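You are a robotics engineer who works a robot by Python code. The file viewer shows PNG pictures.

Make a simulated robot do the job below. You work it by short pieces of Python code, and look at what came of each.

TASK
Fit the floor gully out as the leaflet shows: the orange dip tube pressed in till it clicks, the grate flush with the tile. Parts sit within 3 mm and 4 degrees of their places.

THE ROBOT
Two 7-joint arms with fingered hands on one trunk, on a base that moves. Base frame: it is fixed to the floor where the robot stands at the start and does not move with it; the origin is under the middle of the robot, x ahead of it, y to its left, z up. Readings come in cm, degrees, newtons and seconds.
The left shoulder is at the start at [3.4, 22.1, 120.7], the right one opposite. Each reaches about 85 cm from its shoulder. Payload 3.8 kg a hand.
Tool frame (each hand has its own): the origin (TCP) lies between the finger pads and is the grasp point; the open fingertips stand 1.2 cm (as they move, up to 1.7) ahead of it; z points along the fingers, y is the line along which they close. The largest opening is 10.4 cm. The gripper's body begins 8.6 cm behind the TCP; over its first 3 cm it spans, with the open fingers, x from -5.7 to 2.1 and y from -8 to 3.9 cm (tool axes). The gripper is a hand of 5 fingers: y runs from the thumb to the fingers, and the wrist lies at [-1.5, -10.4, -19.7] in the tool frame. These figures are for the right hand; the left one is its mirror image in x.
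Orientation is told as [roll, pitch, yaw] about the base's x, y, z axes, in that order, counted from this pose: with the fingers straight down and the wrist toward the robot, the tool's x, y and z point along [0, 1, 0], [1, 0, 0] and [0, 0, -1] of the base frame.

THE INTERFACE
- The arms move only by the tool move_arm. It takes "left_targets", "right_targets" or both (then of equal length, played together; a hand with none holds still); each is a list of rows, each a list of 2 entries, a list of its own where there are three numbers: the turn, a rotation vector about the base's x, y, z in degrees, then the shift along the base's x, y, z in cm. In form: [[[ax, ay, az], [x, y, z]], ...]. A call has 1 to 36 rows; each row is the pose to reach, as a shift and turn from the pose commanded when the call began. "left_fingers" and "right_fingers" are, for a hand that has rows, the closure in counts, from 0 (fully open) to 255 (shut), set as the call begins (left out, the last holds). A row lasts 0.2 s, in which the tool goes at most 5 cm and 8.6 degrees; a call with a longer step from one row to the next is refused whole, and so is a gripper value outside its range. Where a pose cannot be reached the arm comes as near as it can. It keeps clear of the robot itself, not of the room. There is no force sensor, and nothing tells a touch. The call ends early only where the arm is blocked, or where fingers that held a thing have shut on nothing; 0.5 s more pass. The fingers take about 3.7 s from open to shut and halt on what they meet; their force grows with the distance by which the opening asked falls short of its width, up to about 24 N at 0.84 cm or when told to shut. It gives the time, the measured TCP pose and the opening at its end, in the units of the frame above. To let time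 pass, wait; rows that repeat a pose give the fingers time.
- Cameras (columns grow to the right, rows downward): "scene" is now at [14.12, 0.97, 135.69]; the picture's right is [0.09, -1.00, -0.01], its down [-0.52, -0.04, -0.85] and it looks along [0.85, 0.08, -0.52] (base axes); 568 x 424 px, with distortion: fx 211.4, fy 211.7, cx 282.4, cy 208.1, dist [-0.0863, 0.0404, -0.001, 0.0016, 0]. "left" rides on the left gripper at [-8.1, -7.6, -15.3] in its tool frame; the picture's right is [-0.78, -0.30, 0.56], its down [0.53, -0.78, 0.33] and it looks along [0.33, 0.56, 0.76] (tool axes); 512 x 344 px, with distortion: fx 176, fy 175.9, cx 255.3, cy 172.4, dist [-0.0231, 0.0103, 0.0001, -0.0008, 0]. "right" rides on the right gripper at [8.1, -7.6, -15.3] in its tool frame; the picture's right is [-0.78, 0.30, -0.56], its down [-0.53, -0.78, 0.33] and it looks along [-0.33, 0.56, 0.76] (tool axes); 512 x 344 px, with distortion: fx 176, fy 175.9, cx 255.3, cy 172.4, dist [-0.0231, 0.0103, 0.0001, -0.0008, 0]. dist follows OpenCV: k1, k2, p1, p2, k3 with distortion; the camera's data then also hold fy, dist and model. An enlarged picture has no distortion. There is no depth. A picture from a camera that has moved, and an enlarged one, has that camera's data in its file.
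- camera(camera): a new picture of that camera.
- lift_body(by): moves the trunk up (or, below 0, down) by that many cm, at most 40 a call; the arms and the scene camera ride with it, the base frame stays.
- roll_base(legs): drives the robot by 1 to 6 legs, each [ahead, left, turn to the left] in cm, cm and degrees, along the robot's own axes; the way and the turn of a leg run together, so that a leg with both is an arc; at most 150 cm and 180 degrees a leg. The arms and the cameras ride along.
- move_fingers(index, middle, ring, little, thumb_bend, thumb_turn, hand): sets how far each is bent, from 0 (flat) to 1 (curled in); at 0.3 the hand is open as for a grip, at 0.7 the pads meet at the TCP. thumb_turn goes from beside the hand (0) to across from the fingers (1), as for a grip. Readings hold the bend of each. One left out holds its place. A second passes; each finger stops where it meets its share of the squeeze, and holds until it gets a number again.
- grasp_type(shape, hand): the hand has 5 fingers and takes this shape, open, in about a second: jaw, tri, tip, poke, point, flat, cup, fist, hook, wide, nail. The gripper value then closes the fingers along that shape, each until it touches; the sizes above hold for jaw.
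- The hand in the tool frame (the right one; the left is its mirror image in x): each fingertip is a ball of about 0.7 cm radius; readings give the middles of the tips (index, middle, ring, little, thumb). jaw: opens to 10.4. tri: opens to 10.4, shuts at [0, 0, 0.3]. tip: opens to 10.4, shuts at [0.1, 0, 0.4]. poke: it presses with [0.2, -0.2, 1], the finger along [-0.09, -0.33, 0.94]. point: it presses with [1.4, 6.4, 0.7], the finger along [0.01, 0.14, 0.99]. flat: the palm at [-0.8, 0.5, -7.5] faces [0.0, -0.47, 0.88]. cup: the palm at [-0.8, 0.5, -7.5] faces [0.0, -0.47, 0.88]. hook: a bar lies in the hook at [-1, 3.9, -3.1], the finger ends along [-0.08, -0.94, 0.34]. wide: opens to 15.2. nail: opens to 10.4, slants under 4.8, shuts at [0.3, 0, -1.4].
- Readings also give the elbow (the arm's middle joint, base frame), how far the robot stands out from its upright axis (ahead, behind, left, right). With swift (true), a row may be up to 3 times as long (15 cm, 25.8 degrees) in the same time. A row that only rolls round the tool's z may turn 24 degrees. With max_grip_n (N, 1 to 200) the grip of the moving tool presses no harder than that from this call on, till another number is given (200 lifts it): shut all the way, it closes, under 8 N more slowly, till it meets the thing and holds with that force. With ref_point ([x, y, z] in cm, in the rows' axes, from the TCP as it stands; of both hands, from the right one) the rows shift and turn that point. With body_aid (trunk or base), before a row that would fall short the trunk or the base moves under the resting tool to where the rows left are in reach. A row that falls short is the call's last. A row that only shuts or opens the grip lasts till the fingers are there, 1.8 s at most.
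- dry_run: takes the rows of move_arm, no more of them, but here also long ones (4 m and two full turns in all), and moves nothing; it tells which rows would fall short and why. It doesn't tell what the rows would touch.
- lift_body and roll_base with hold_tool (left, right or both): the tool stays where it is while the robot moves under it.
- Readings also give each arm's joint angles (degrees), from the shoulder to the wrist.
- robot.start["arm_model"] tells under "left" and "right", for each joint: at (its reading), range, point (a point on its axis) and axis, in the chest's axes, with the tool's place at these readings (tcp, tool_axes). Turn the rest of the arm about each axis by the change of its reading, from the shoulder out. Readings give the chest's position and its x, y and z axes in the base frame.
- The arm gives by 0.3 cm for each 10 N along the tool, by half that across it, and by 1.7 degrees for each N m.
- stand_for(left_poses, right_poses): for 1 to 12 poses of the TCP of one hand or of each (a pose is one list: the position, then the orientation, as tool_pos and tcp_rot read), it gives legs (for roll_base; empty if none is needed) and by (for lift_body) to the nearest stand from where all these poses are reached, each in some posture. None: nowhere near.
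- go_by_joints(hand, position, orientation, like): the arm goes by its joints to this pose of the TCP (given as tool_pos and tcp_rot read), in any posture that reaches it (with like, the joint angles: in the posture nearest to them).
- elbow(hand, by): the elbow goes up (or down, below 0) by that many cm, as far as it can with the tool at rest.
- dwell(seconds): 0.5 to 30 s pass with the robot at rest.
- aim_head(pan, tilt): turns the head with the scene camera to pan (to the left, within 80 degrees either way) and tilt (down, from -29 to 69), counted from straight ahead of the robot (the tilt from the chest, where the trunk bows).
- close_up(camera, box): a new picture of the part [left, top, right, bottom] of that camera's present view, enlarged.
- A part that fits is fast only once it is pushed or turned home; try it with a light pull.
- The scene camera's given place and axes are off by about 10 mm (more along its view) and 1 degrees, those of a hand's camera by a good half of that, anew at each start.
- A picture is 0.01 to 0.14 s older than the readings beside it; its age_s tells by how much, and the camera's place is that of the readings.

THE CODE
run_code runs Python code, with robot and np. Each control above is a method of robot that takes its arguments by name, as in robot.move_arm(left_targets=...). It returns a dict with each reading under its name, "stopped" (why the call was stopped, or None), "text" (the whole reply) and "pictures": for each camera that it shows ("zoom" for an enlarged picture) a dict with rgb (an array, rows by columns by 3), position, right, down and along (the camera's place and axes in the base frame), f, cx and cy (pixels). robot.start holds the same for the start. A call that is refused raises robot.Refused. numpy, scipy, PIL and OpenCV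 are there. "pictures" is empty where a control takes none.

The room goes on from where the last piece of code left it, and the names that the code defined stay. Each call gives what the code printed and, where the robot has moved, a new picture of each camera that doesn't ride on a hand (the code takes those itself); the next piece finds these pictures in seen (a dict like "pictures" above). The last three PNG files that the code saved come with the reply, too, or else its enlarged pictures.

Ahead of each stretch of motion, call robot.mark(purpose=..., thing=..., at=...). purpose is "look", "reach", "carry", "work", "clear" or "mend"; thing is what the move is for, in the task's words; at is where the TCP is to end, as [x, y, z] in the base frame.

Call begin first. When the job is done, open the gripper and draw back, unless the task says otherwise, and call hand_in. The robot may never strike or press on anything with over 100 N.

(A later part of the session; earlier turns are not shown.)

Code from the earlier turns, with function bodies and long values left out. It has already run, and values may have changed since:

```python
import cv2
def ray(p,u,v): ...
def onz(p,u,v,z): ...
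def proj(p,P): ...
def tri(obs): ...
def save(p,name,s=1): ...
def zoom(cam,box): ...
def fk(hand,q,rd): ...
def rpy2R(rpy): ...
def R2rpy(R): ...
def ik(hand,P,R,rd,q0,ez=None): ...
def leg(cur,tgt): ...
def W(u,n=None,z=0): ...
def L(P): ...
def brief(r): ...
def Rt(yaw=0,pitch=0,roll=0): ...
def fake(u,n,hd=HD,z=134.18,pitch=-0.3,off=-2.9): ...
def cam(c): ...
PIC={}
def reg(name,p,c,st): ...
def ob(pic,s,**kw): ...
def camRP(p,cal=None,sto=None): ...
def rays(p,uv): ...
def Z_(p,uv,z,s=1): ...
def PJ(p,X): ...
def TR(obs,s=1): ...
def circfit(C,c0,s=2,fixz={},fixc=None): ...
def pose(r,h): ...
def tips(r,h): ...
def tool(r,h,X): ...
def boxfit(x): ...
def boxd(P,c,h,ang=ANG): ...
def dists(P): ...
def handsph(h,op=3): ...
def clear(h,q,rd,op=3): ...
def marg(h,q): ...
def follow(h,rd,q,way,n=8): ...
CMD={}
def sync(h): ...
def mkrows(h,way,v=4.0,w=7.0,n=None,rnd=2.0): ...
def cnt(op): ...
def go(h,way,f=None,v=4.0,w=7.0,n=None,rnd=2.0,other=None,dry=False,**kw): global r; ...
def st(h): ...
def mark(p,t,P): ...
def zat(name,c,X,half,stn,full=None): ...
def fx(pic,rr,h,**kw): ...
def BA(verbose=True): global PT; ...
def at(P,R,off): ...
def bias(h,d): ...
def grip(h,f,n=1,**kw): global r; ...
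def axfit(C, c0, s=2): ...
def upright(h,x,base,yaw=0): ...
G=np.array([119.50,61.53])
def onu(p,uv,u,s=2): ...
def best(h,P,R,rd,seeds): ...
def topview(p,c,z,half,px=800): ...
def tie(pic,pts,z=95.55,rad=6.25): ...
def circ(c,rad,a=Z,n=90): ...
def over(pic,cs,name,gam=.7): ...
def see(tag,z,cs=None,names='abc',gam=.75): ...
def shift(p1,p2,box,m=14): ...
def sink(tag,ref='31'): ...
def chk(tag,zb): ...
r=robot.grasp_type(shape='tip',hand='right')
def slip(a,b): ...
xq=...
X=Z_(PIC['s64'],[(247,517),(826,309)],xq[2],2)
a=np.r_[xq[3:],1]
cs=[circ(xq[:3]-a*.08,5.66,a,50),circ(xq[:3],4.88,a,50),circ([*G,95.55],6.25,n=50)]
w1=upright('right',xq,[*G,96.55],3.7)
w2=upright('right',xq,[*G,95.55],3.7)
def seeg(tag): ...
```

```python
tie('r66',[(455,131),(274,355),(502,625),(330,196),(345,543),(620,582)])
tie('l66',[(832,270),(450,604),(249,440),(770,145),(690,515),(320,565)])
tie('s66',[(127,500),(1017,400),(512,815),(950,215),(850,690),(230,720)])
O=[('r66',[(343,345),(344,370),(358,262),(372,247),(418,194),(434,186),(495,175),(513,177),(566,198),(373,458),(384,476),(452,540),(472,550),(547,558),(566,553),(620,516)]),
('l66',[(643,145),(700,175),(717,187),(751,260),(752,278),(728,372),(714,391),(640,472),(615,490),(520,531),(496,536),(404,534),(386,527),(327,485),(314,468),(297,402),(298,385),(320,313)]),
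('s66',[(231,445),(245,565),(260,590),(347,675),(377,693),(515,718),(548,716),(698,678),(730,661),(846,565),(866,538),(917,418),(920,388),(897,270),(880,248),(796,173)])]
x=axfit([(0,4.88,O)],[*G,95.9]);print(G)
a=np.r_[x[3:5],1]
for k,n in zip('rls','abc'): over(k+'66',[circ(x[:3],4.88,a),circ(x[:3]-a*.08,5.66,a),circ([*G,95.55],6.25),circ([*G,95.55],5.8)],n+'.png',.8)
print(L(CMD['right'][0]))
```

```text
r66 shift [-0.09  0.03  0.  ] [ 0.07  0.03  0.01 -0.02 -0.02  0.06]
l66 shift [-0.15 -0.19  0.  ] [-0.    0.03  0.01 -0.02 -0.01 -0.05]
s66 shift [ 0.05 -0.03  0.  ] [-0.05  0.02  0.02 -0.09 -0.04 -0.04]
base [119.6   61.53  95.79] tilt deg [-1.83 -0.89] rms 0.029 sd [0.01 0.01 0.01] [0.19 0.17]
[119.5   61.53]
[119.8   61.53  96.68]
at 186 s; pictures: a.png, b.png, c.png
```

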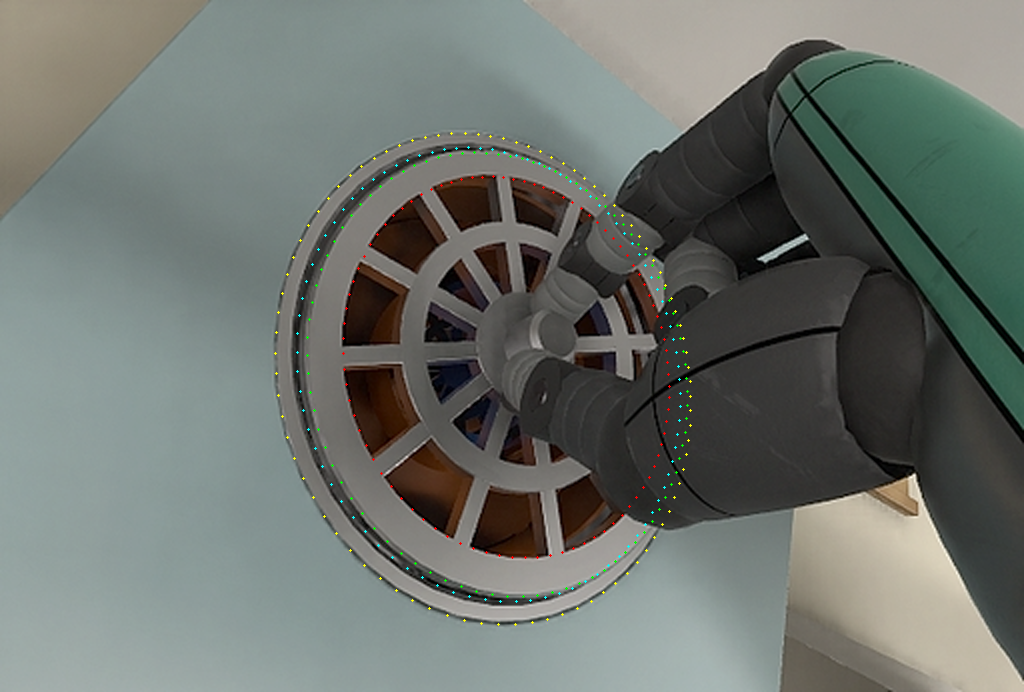

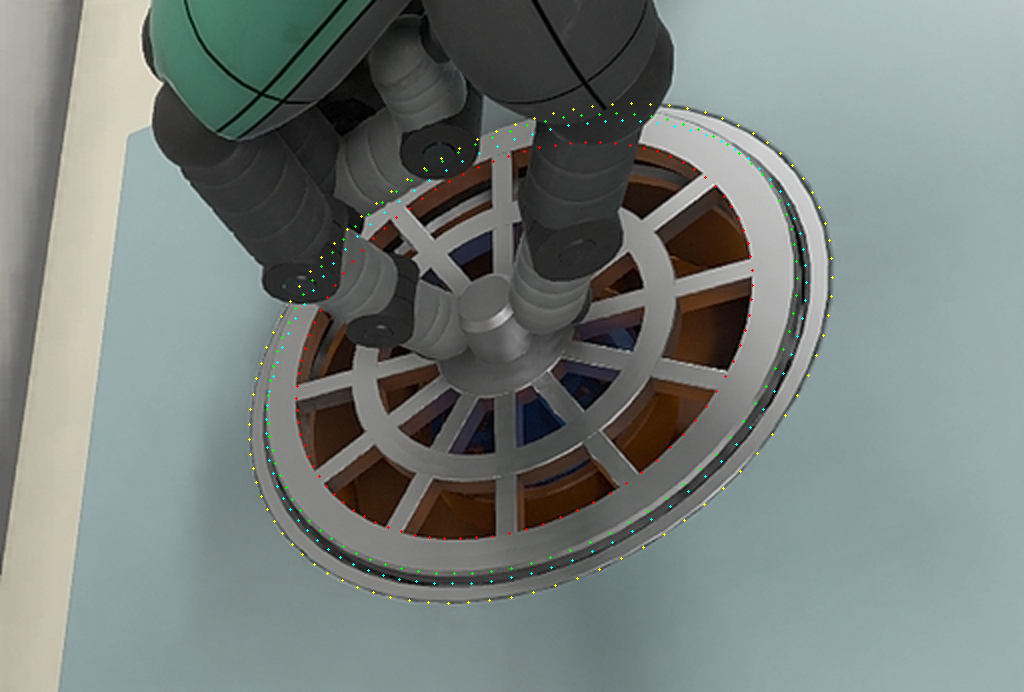

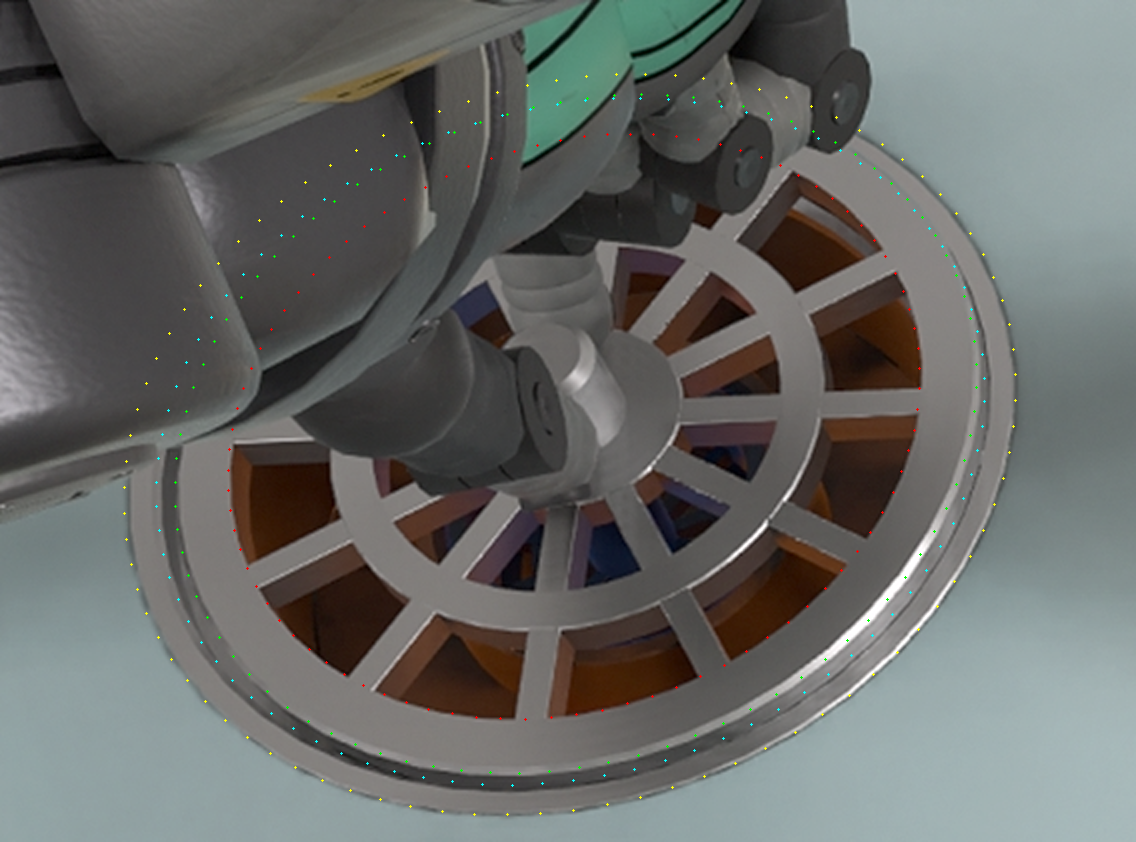

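```python
P=L(CMD['right'][0])+np.array([-.32,-.08,.12])
mark('carry','grate',P)
go('right',[(P,CMD['right'][1])],n=2)
seeg('67')
```

```text
t 187.2 right [119.5   61.42  96.86] [ 0.4 -2.2  1.6] open 0.81 q [85.3, -1.6, -100.7, 100.7, -137.3, 90.6, -74.6] elb [153.  55. 122.] chest [135.3   22.43 126.09] {'tile': 2.2}
   tips [[0.17, 1.0, 0.42], [-0.86, -0.26, -5.85], [-2.46, -0.41, -6.61], [-3.71, -0.53, -7.08], [-0.02, -1.2, 0.2]] [0.67, 1.0, 1.0, 1.0, 0.65, 1.0]
["right joints allow a turn about the tool's z of: [60.0, -80.0]"]
at 187 s; pictures: scene, a.png, b.png, c.png
```

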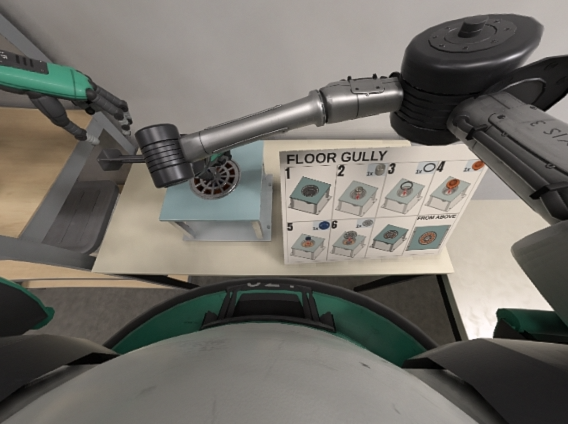

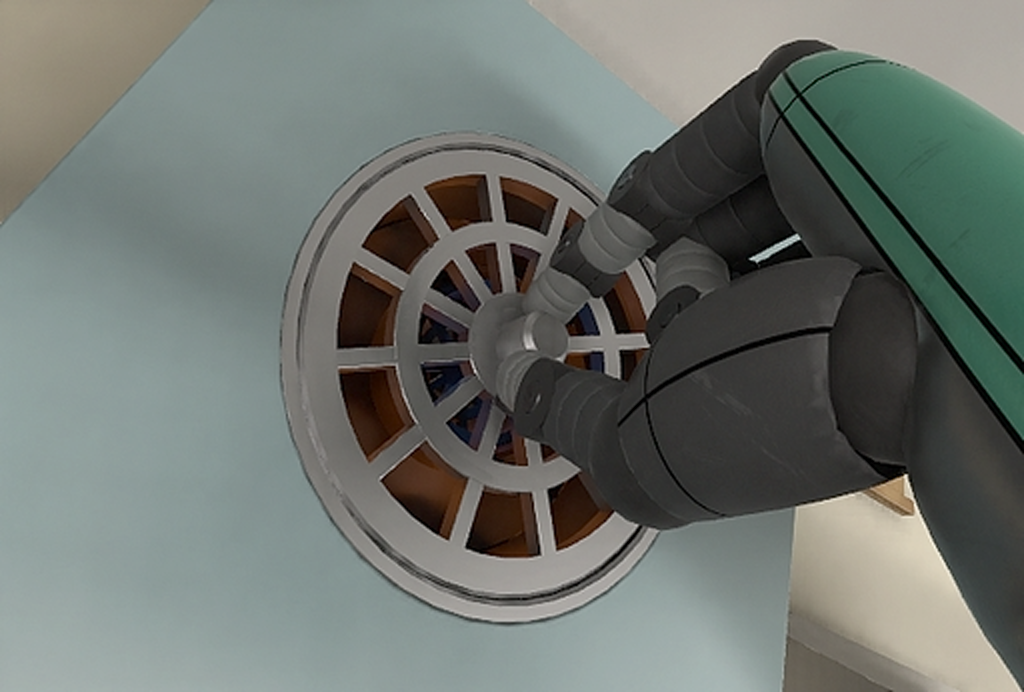

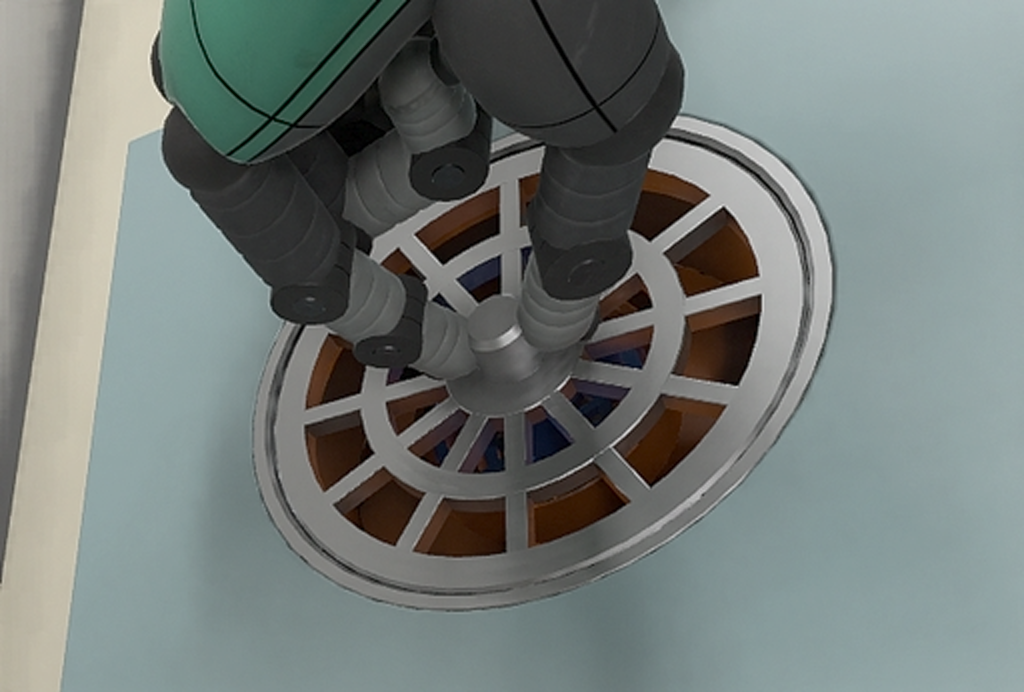

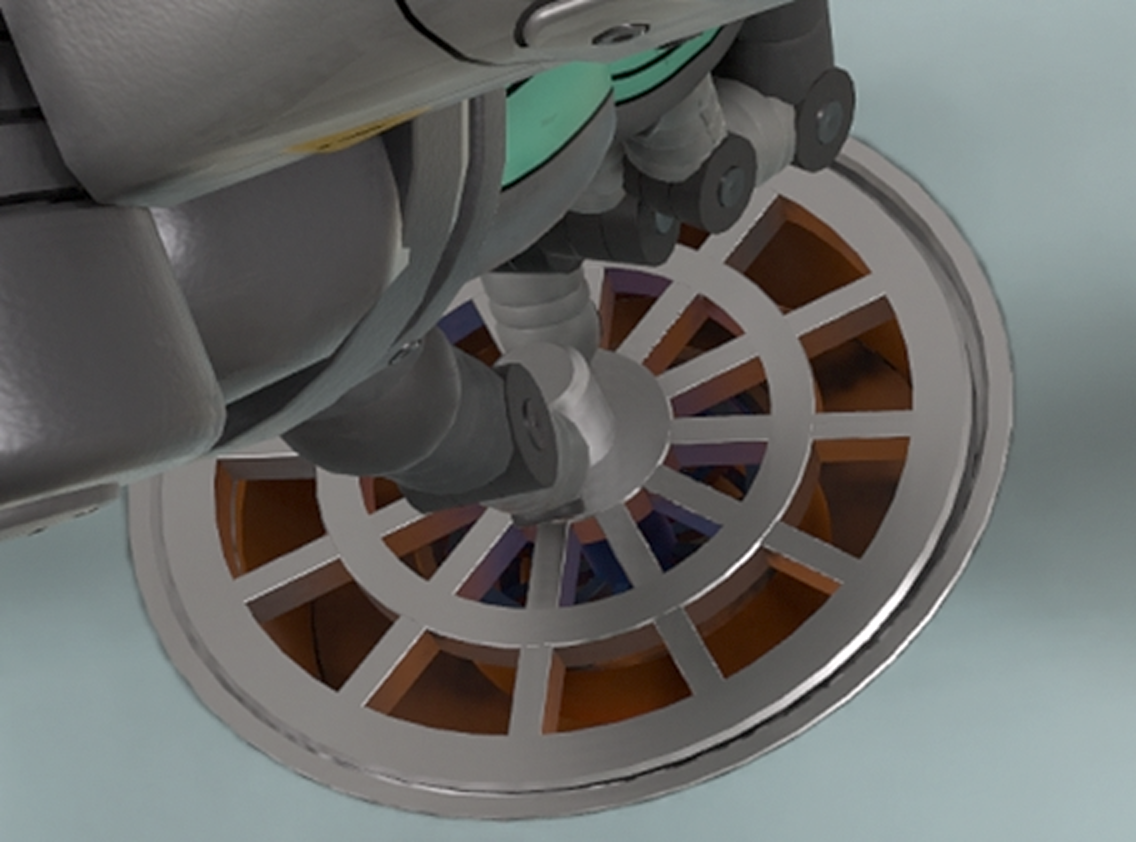

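```python
tie('r67',[(458,131),(278,355),(505,625),(333,196),(347,541),(622,582)])
tie('l67',[(835,278),(452,611),(251,447),(772,152),(692,522),(322,572)])
tie('s67',[(126,503),(1016,403),(510,818),(949,218),(849,693),(229,723)])
O=[('r67',[(337,348),(339,372),(353,264),(364,247),(411,195),(425,186),(486,174),(502,176),(558,197),(367,461),(380,479),(446,542),(466,551),(538,557),(556,551),(612,511)]),
('l67',[(650,167),(708,195),(725,207),(759,276),(761,295),(739,385),(726,404),(651,487),(627,505),(529,548),(506,553),(413,552),(395,546),(335,507),(322,490),(304,424),(305,407),(331,334)]),
('s67',[(216,460),(231,579),(245,604),(336,691),(366,708),(508,735),(541,734),(693,695),(724,678),(842,583),(862,556),(910,438),(913,409),(886,293),(869,272),(781,194)])]
x=axfit([(0,4.88,O)],[*G,95.9]);print(G)
a=np.r_[x[3:5],1]
for k,n in zip('rls','abc'): over(k+'67',[circ(x[:3],4.88,a),circ(x[:3]-a*.08,5.66,a),circ([*G,95.55],6.25),circ([*G,95.55],5.8)],n+'.png',.8)
print(L(CMD['right'][0]))
```

```text
r67 shift [-0.08  0.09  0.  ] [ 0.16  0.02  0.04  0.01 -0.02  0.14]
l67 shift [ 0.02 -0.12  0.  ] [-0.02  0.03 -0.04 -0.06 -0.02 -0.06]
s67 shift [ 0.05 -0.05  0.  ] [-0.05  0.03  0.02 -0.09 -0.04 -0.04]
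base [119.39  61.46  95.58] tilt deg [ 0.37 -1.12] rms 0.064 sd [0.01 0.01 0.01] [0.19 0.17]
[119.5   61.53]
[119.48  61.45  96.8 ]
at 187 s; pictures: a.png, b.png, c.png
```

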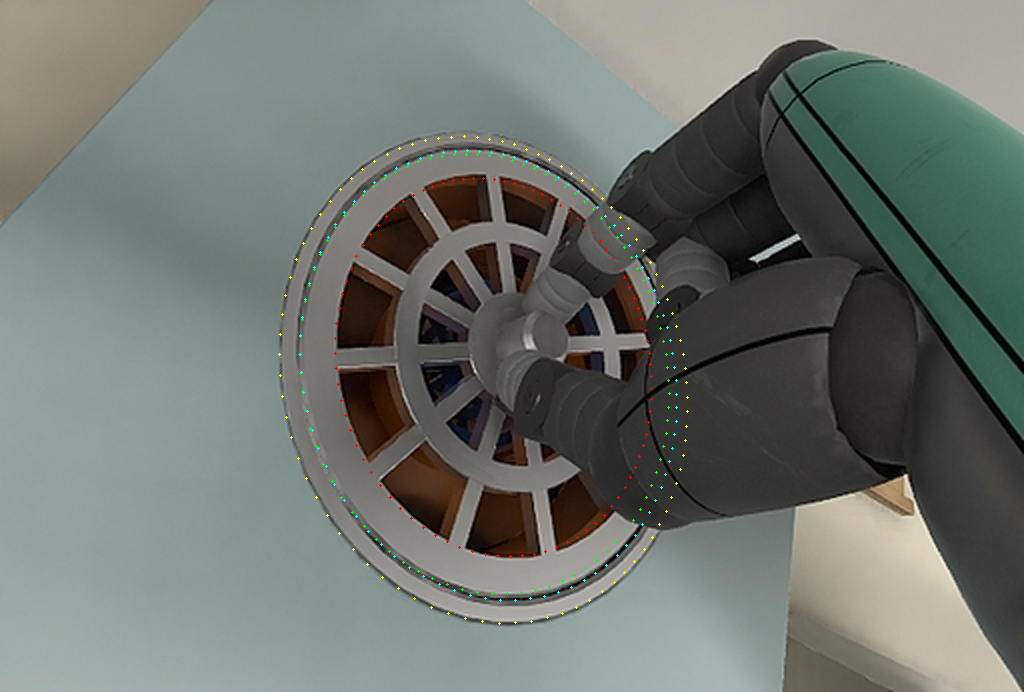

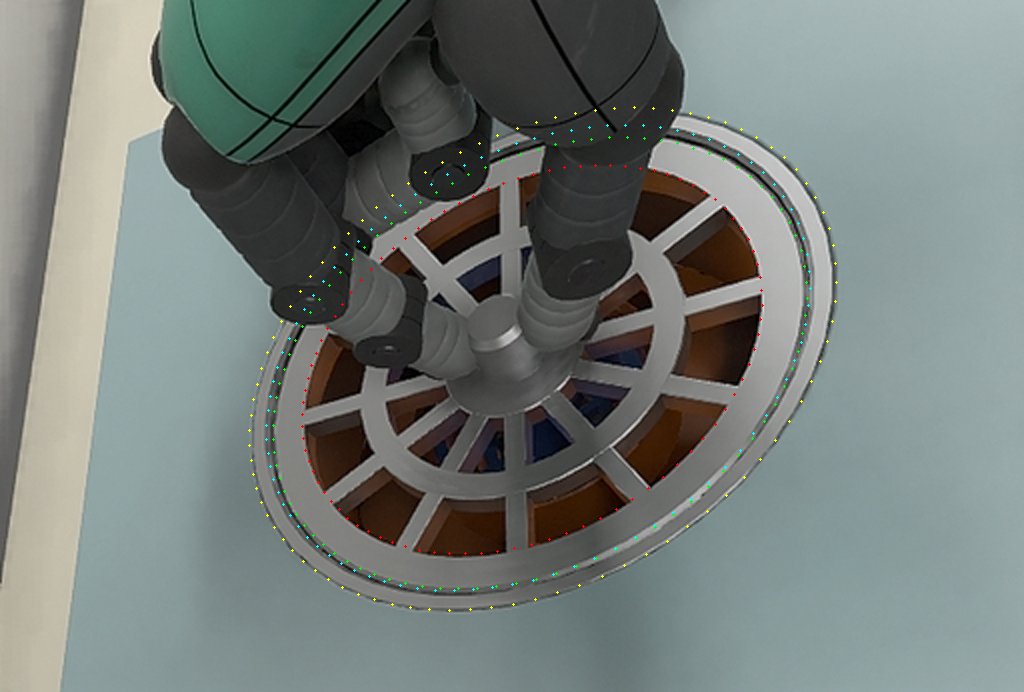

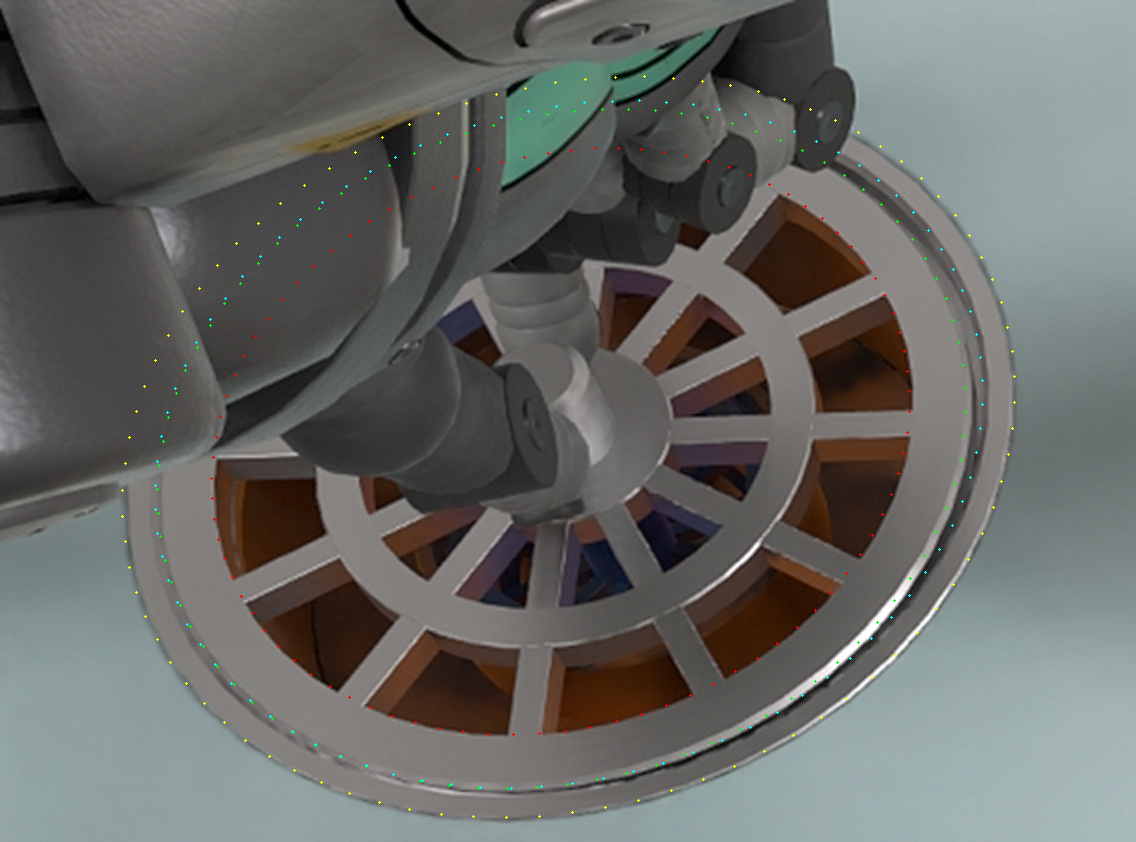

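```python
R0=CMD['right'][1];P0=L(CMD['right'][0])
for e in ([129,75,106],[130,68,108],[131,64,110]):
    way=[(np.r_[P0[:2],101],R0),(np.array(e,float),Rt(-20))]
    follow('right',r,r['right_joint angles'],way)
    go('right',way,dry=True)
```

```text
[119.48  61.45 101.  ] err 0.0 [  88.   -1.  -96.  103. -134.   94.  -77.] elb [154.  56. 124.] {'tile': 2.7}
   [129.  75. 106.] err 0.0 [  93.   26.  -91.   97. -113.   56. -141.] elb [168.  54. 126.] {}
every row is in reach
right fingertips at the last pose, as now bent (base frame): [[148.9, -2.4, 105.7], [150.0, -3.7, 111.9], [151.7, -3.7, 112.6], [153.0, -3.6, 113.1], [149.3, -4.6, 105.8]]
   [119.48  61.45 101.  ] err 0.0 [  88.   -1.  -96.  103. -134.   94.  -77.] elb [154.  56. 124.] {'tile': 2.7}
   [130.  68. 108.] err 0.0 [  95.   33.  -90.  114. -116.   62. -131.] elb [171.  53. 127.] {}
every row is in reach
right fingertips at the last pose, as now bent (base frame): [[146.1, -8.9, 107.7], [147.2, -10.2, 113.9], [148.9, -10.2, 114.6], [150.1, -10.1, 115.1], [146.5, -11.1, 107.8]]
   [119.48  61.45 101.  ] err 0.0 [  88.   -1.  -96.  103. -134.   94.  -77.] elb [154.  56. 124.] {'tile': 2.7}
   [131.  64. 110.] err 0.0 [  96.   36.  -87.  123. -115.   66. -127.] elb [172.  52. 128.] {'leaf': 4.6}
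every row is in reach
right fingertips at the last pose, as now bent (base frame): [[144.8, -12.8, 109.7], [146.0, -14.1, 115.9], [147.7, -14.1, 116.6], [148.9, -14.0, 117.1], [145.3, -15.0, 109.8]]
at 187 s; pictures: scene
```

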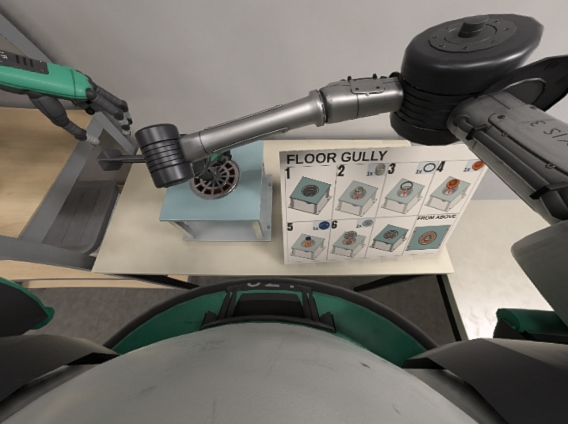

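```python
E=np.array([127,74,114.]);way=[(np.r_[P0[:2],103],R0),(E,Rt(-10))]
follow('right',r,r['right_joint angles'],way)
d=robot.dry_run(right_targets=mkrows('right',way,3.0,7.0,None,2.0))['text'];print(d)
assert 'every row is in reach' in d
mark('clear','grate',E)
grip('right',cnt(2.4))
go('right',way,f=0,v=3.0)
seeg('68')
```

```text
[119.48  61.45 103.  ] err 0.0 [  90.   -1.  -94.  103. -132.   95.  -78.] elb [154.  56. 124.] {'tile': 2.9}
   [127.  74. 114.] err 0.0 [  94.   23.  -80.   93. -102.   64. -157.] elb [166.  55. 127.] {}
every row is in reach
right fingertips at the last pose, as now bent (base frame): [[146.5, -2.3, 113.7], [147.8, -3.4, 119.9], [149.5, -3.0, 120.6], [150.7, -2.8, 121.1], [147.3, -4.3, 113.8]]
t 188.8 right [119.39  61.38  96.89] [ 0.4 -2.2  1.6] open 2.43 q [85.3, -1.6, -100.7, 100.6, -137.2, 90.5, -74.6] elb [153.  55. 122.] chest [135.3   22.41 126.09] {'tile': 2.2}
   tips [[-0.08, 1.92, 0.39], [-0.84, -0.43, -5.02], [-2.44, -0.72, -5.71], [-3.61, -0.67, -6.36], [0.04, -2.08, 0.3]] [0.6, 0.95, 0.96, 0.97, 0.6, 1.0]
["right joints allow a turn about the tool's z of: [60.0, -80.0]"]
t 191.4 right [127.04  74.09 114.06] [ 0.5 -2.2 50.2] open 9.79 q [94.8, 23.4, -81.1, 92.9, -100.9, 62.8, -157.6] elb [166.  54. 128.] chest [135.4   22.41 126.24] {}
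   tips [[0.04, 5.77, 0.23], [-0.89, -0.46, -4.72], [-2.43, -0.63, -5.5], [-3.6, -0.89, -6.21], [-0.01, -5.93, 0.25]] [0.31, 0.93, 0.95, 0.96, 0.3, 0.97]
["right joints allow a turn about the tool's z of: [130.0, -10.0]"]
at 192 s; pictures: scene, a.png, b.png, c.png
```

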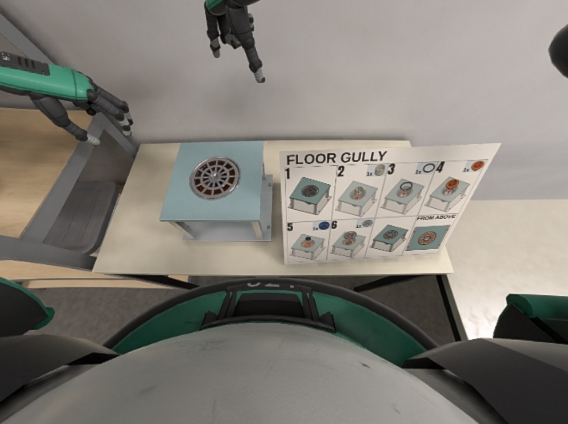

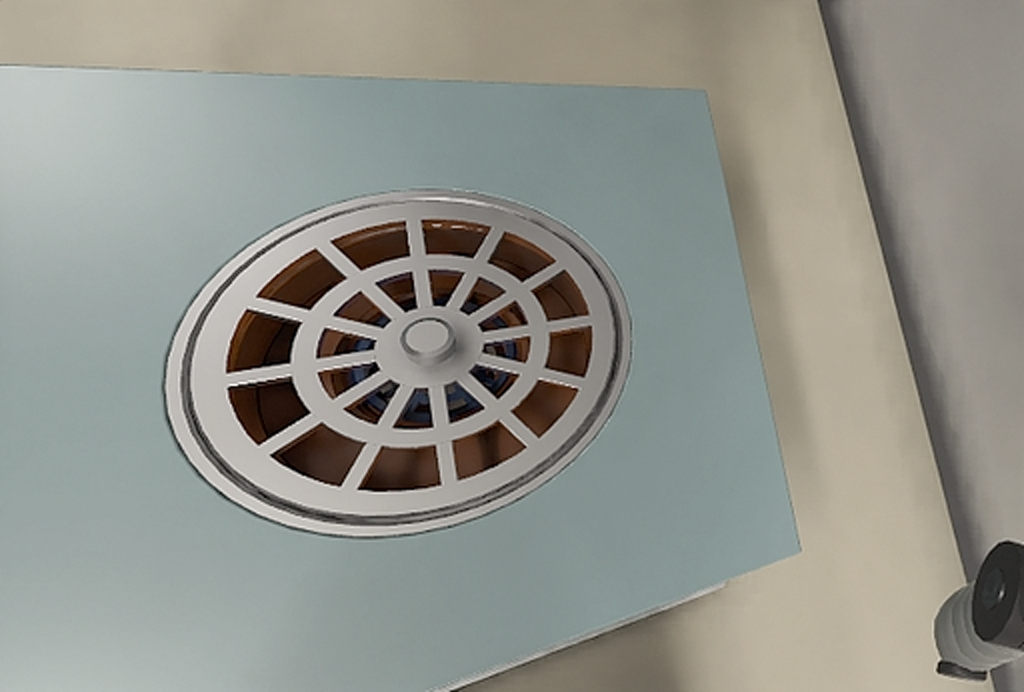

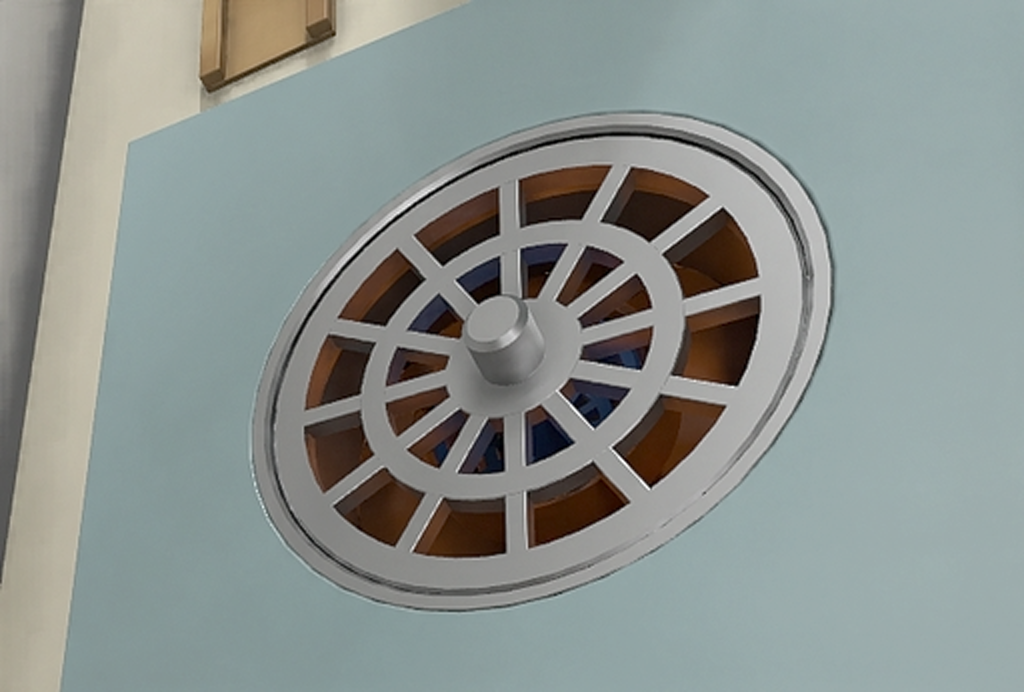

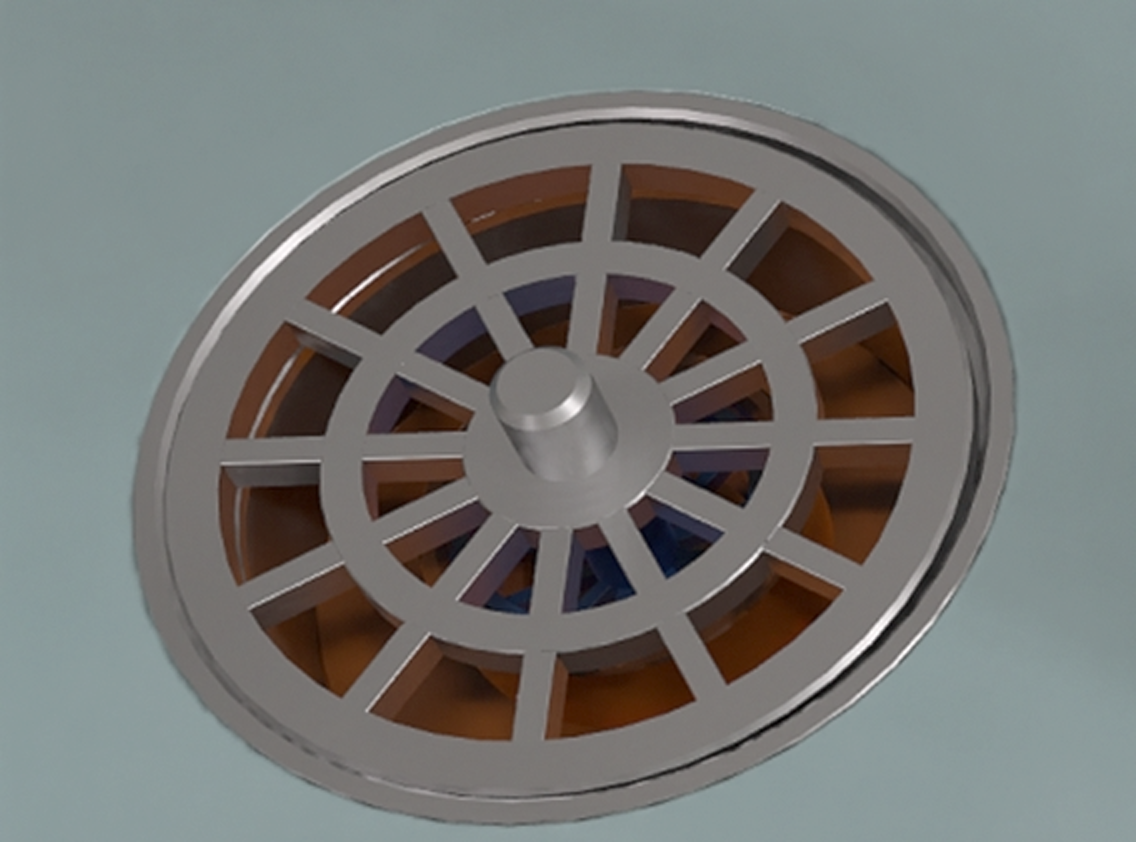

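```python
RIM={'r68':[(163,385),(430,188),(633,330),(370,539),(240,250),(570,228),(560,474),(225,495)],
'l68':[(834,278),(452,611),(249,447),(772,152),(692,522),(322,572),(635,110),(400,197),(300,298)],
's68':[(131,510),(1018,405),(510,825),(949,218),(849,700),(229,725),(635,89),(350,171),(200,315)]}
for k,v in RIM.items(): tie(k,v)
print('rim');xr=axfit([(0,6.25,list(RIM.items()))],[*G,95.5])
O=[('r68',[(226,371),(227,388),(246,310),(257,296),(316,249),(331,240),(406,221),(422,220),(492,226),(505,231),(555,261),(564,270),(589,314),(591,327),(586,376),(579,390),(539,436),(526,447),(458,479),(441,484),(359,490),(341,486),(271,457),(258,445)]),
('l68',[(631,166),(709,196),(725,208),(759,277),(761,295),(739,386),(726,405),(651,488),(628,505),(529,548),(506,553),(413,552),(395,546),(335,507),(322,490),(304,425),(305,408),(327,336),(338,318),(397,249),(414,235),(499,188),(519,181),(611,165)]),
('s68',[(219,464),(235,585),(249,610),(340,697),(369,713),(511,741),(544,740),(696,700),(727,683),(844,588),(864,561),(912,443),(915,416),(889,300),(873,280),(783,201),(755,189),(622,164),(592,165),(451,199),(422,212),(306,299),(287,321),(226,438)])]
print('grate');x=axfit([(0,4.88,O)],[*G,95.9]);print('offset cm',x[:3]-xr[:3],'rel tilt',np.degrees(x[3:]-xr[3:]))
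z1=robot.close_up(camera='scene',box=[275,135,505,275])['pictures']['zoom']['rgb'];save(cv2.resize(z1,None,fx=2,fy=2,interpolation=cv2.INTER_CUBIC),'a.png')
z2=robot.close_up(camera='scene',box=[365,205,465,265])['pictures']['zoom']['rgb'];save(cv2.resize(z2,None,fx=2,fy=2,interpolation=cv2.INTER_CUBIC),'b.png')
save(topview(PIC['s68'],G,95.55,7),'c.png');st('left')
```

```text
r68 shift [-0.03  0.05  0.  ] [ 0.03  0.06  0.02  0.07  0.05  0.03  0.06 -0.01]
l68 shift [ 0.08 -0.07  0.  ] [-0.06 -0.04  0.04 -0.04 -0.1  -0.1  -0.01 -0.14 -0.07]
s68 shift [0.   0.02 0.  ] [-0.02 -0.02 -0.02 -0.06 -0.12 -0.05 -0.05 -0.04 -0.09]
rim
base [119.51  61.55  95.55] tilt deg [0.5  0.91] rms 0.047 sd [0.01 0.01 0.01] [0.15 0.16]
grate
base [119.4   61.46  95.57] tilt deg [0.18 0.24] rms 0.028 sd [0.01 0.01 0.01] [0.11 0.13]
offset cm [-0.11 -0.09  0.03] rel tilt [-0.31 -0.67]
t 191.4 left [100.96  63.99 107.04] [  0.1  -0.1 -59.6] open 4.67 q [12.2, 53.3, 15.0, 110.5, 87.6, -96.9, -40.5] elb [ 89.  32. 110.] chest [135.4   22.41 126.24] {}
   tips [[-0.93, 3.0, 0.41], [0.91, 3.11, 0.47], [2.54, -0.72, -5.54], [3.63, -0.82, -6.22], [-0.09, -3.21, 0.26]] [0.52, 0.52, 0.95, 0.96, 0.53, 1.0]
at 194 s; pictures: a.png, b.png, c.png
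```

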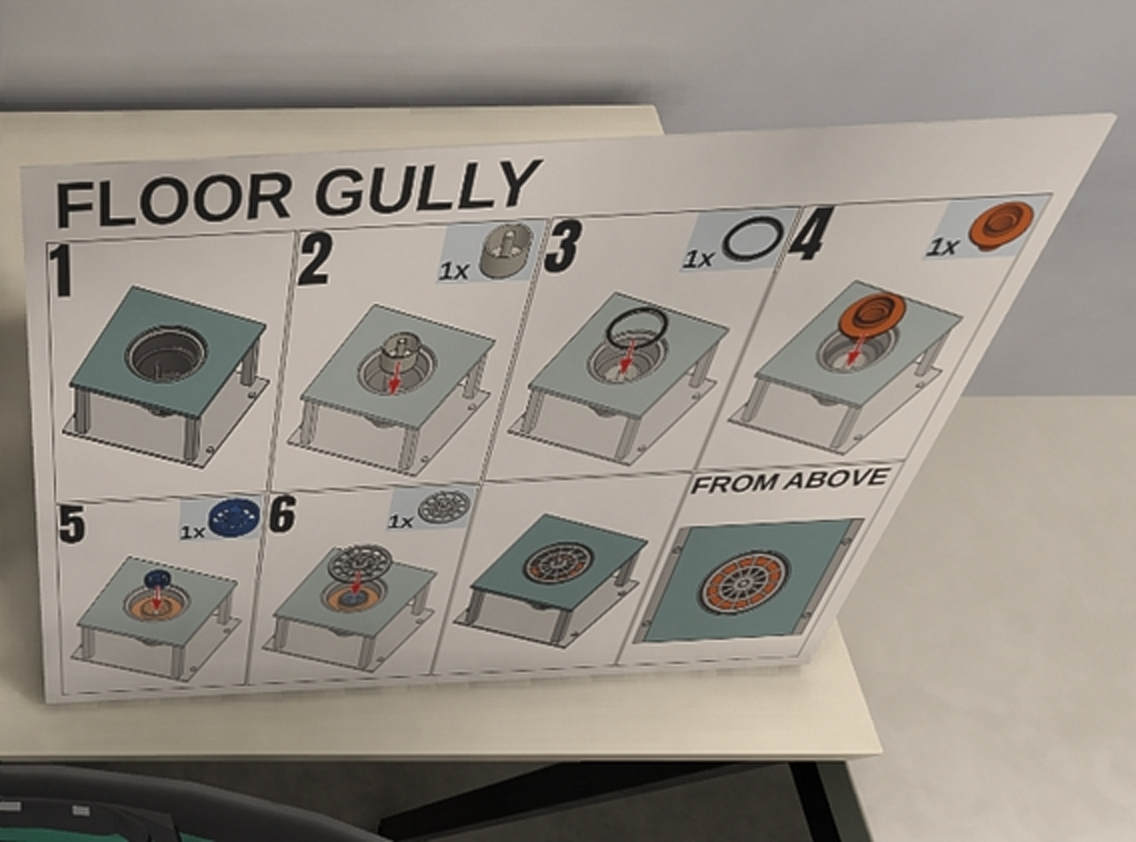

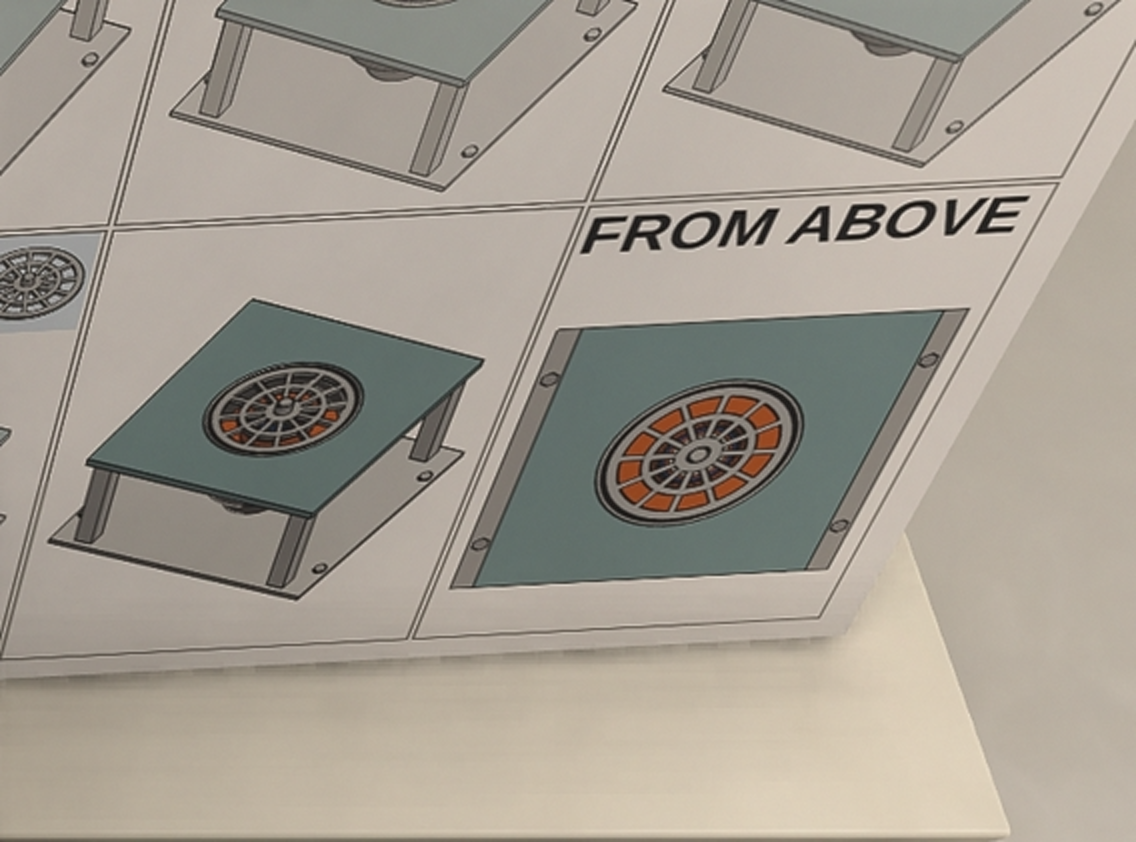

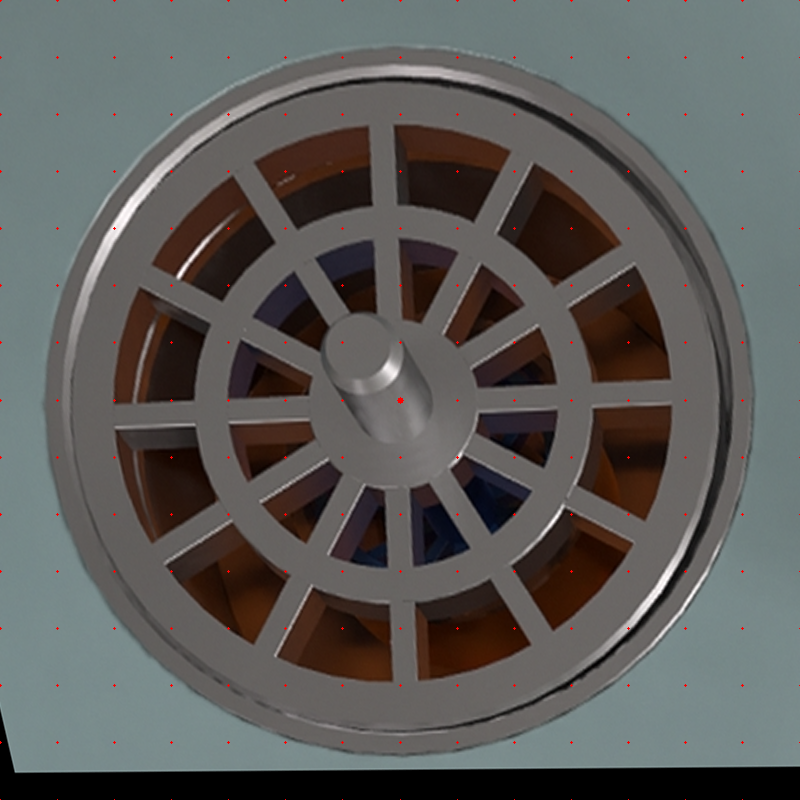

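Request:
hand_in()

```text
Handed in.
```

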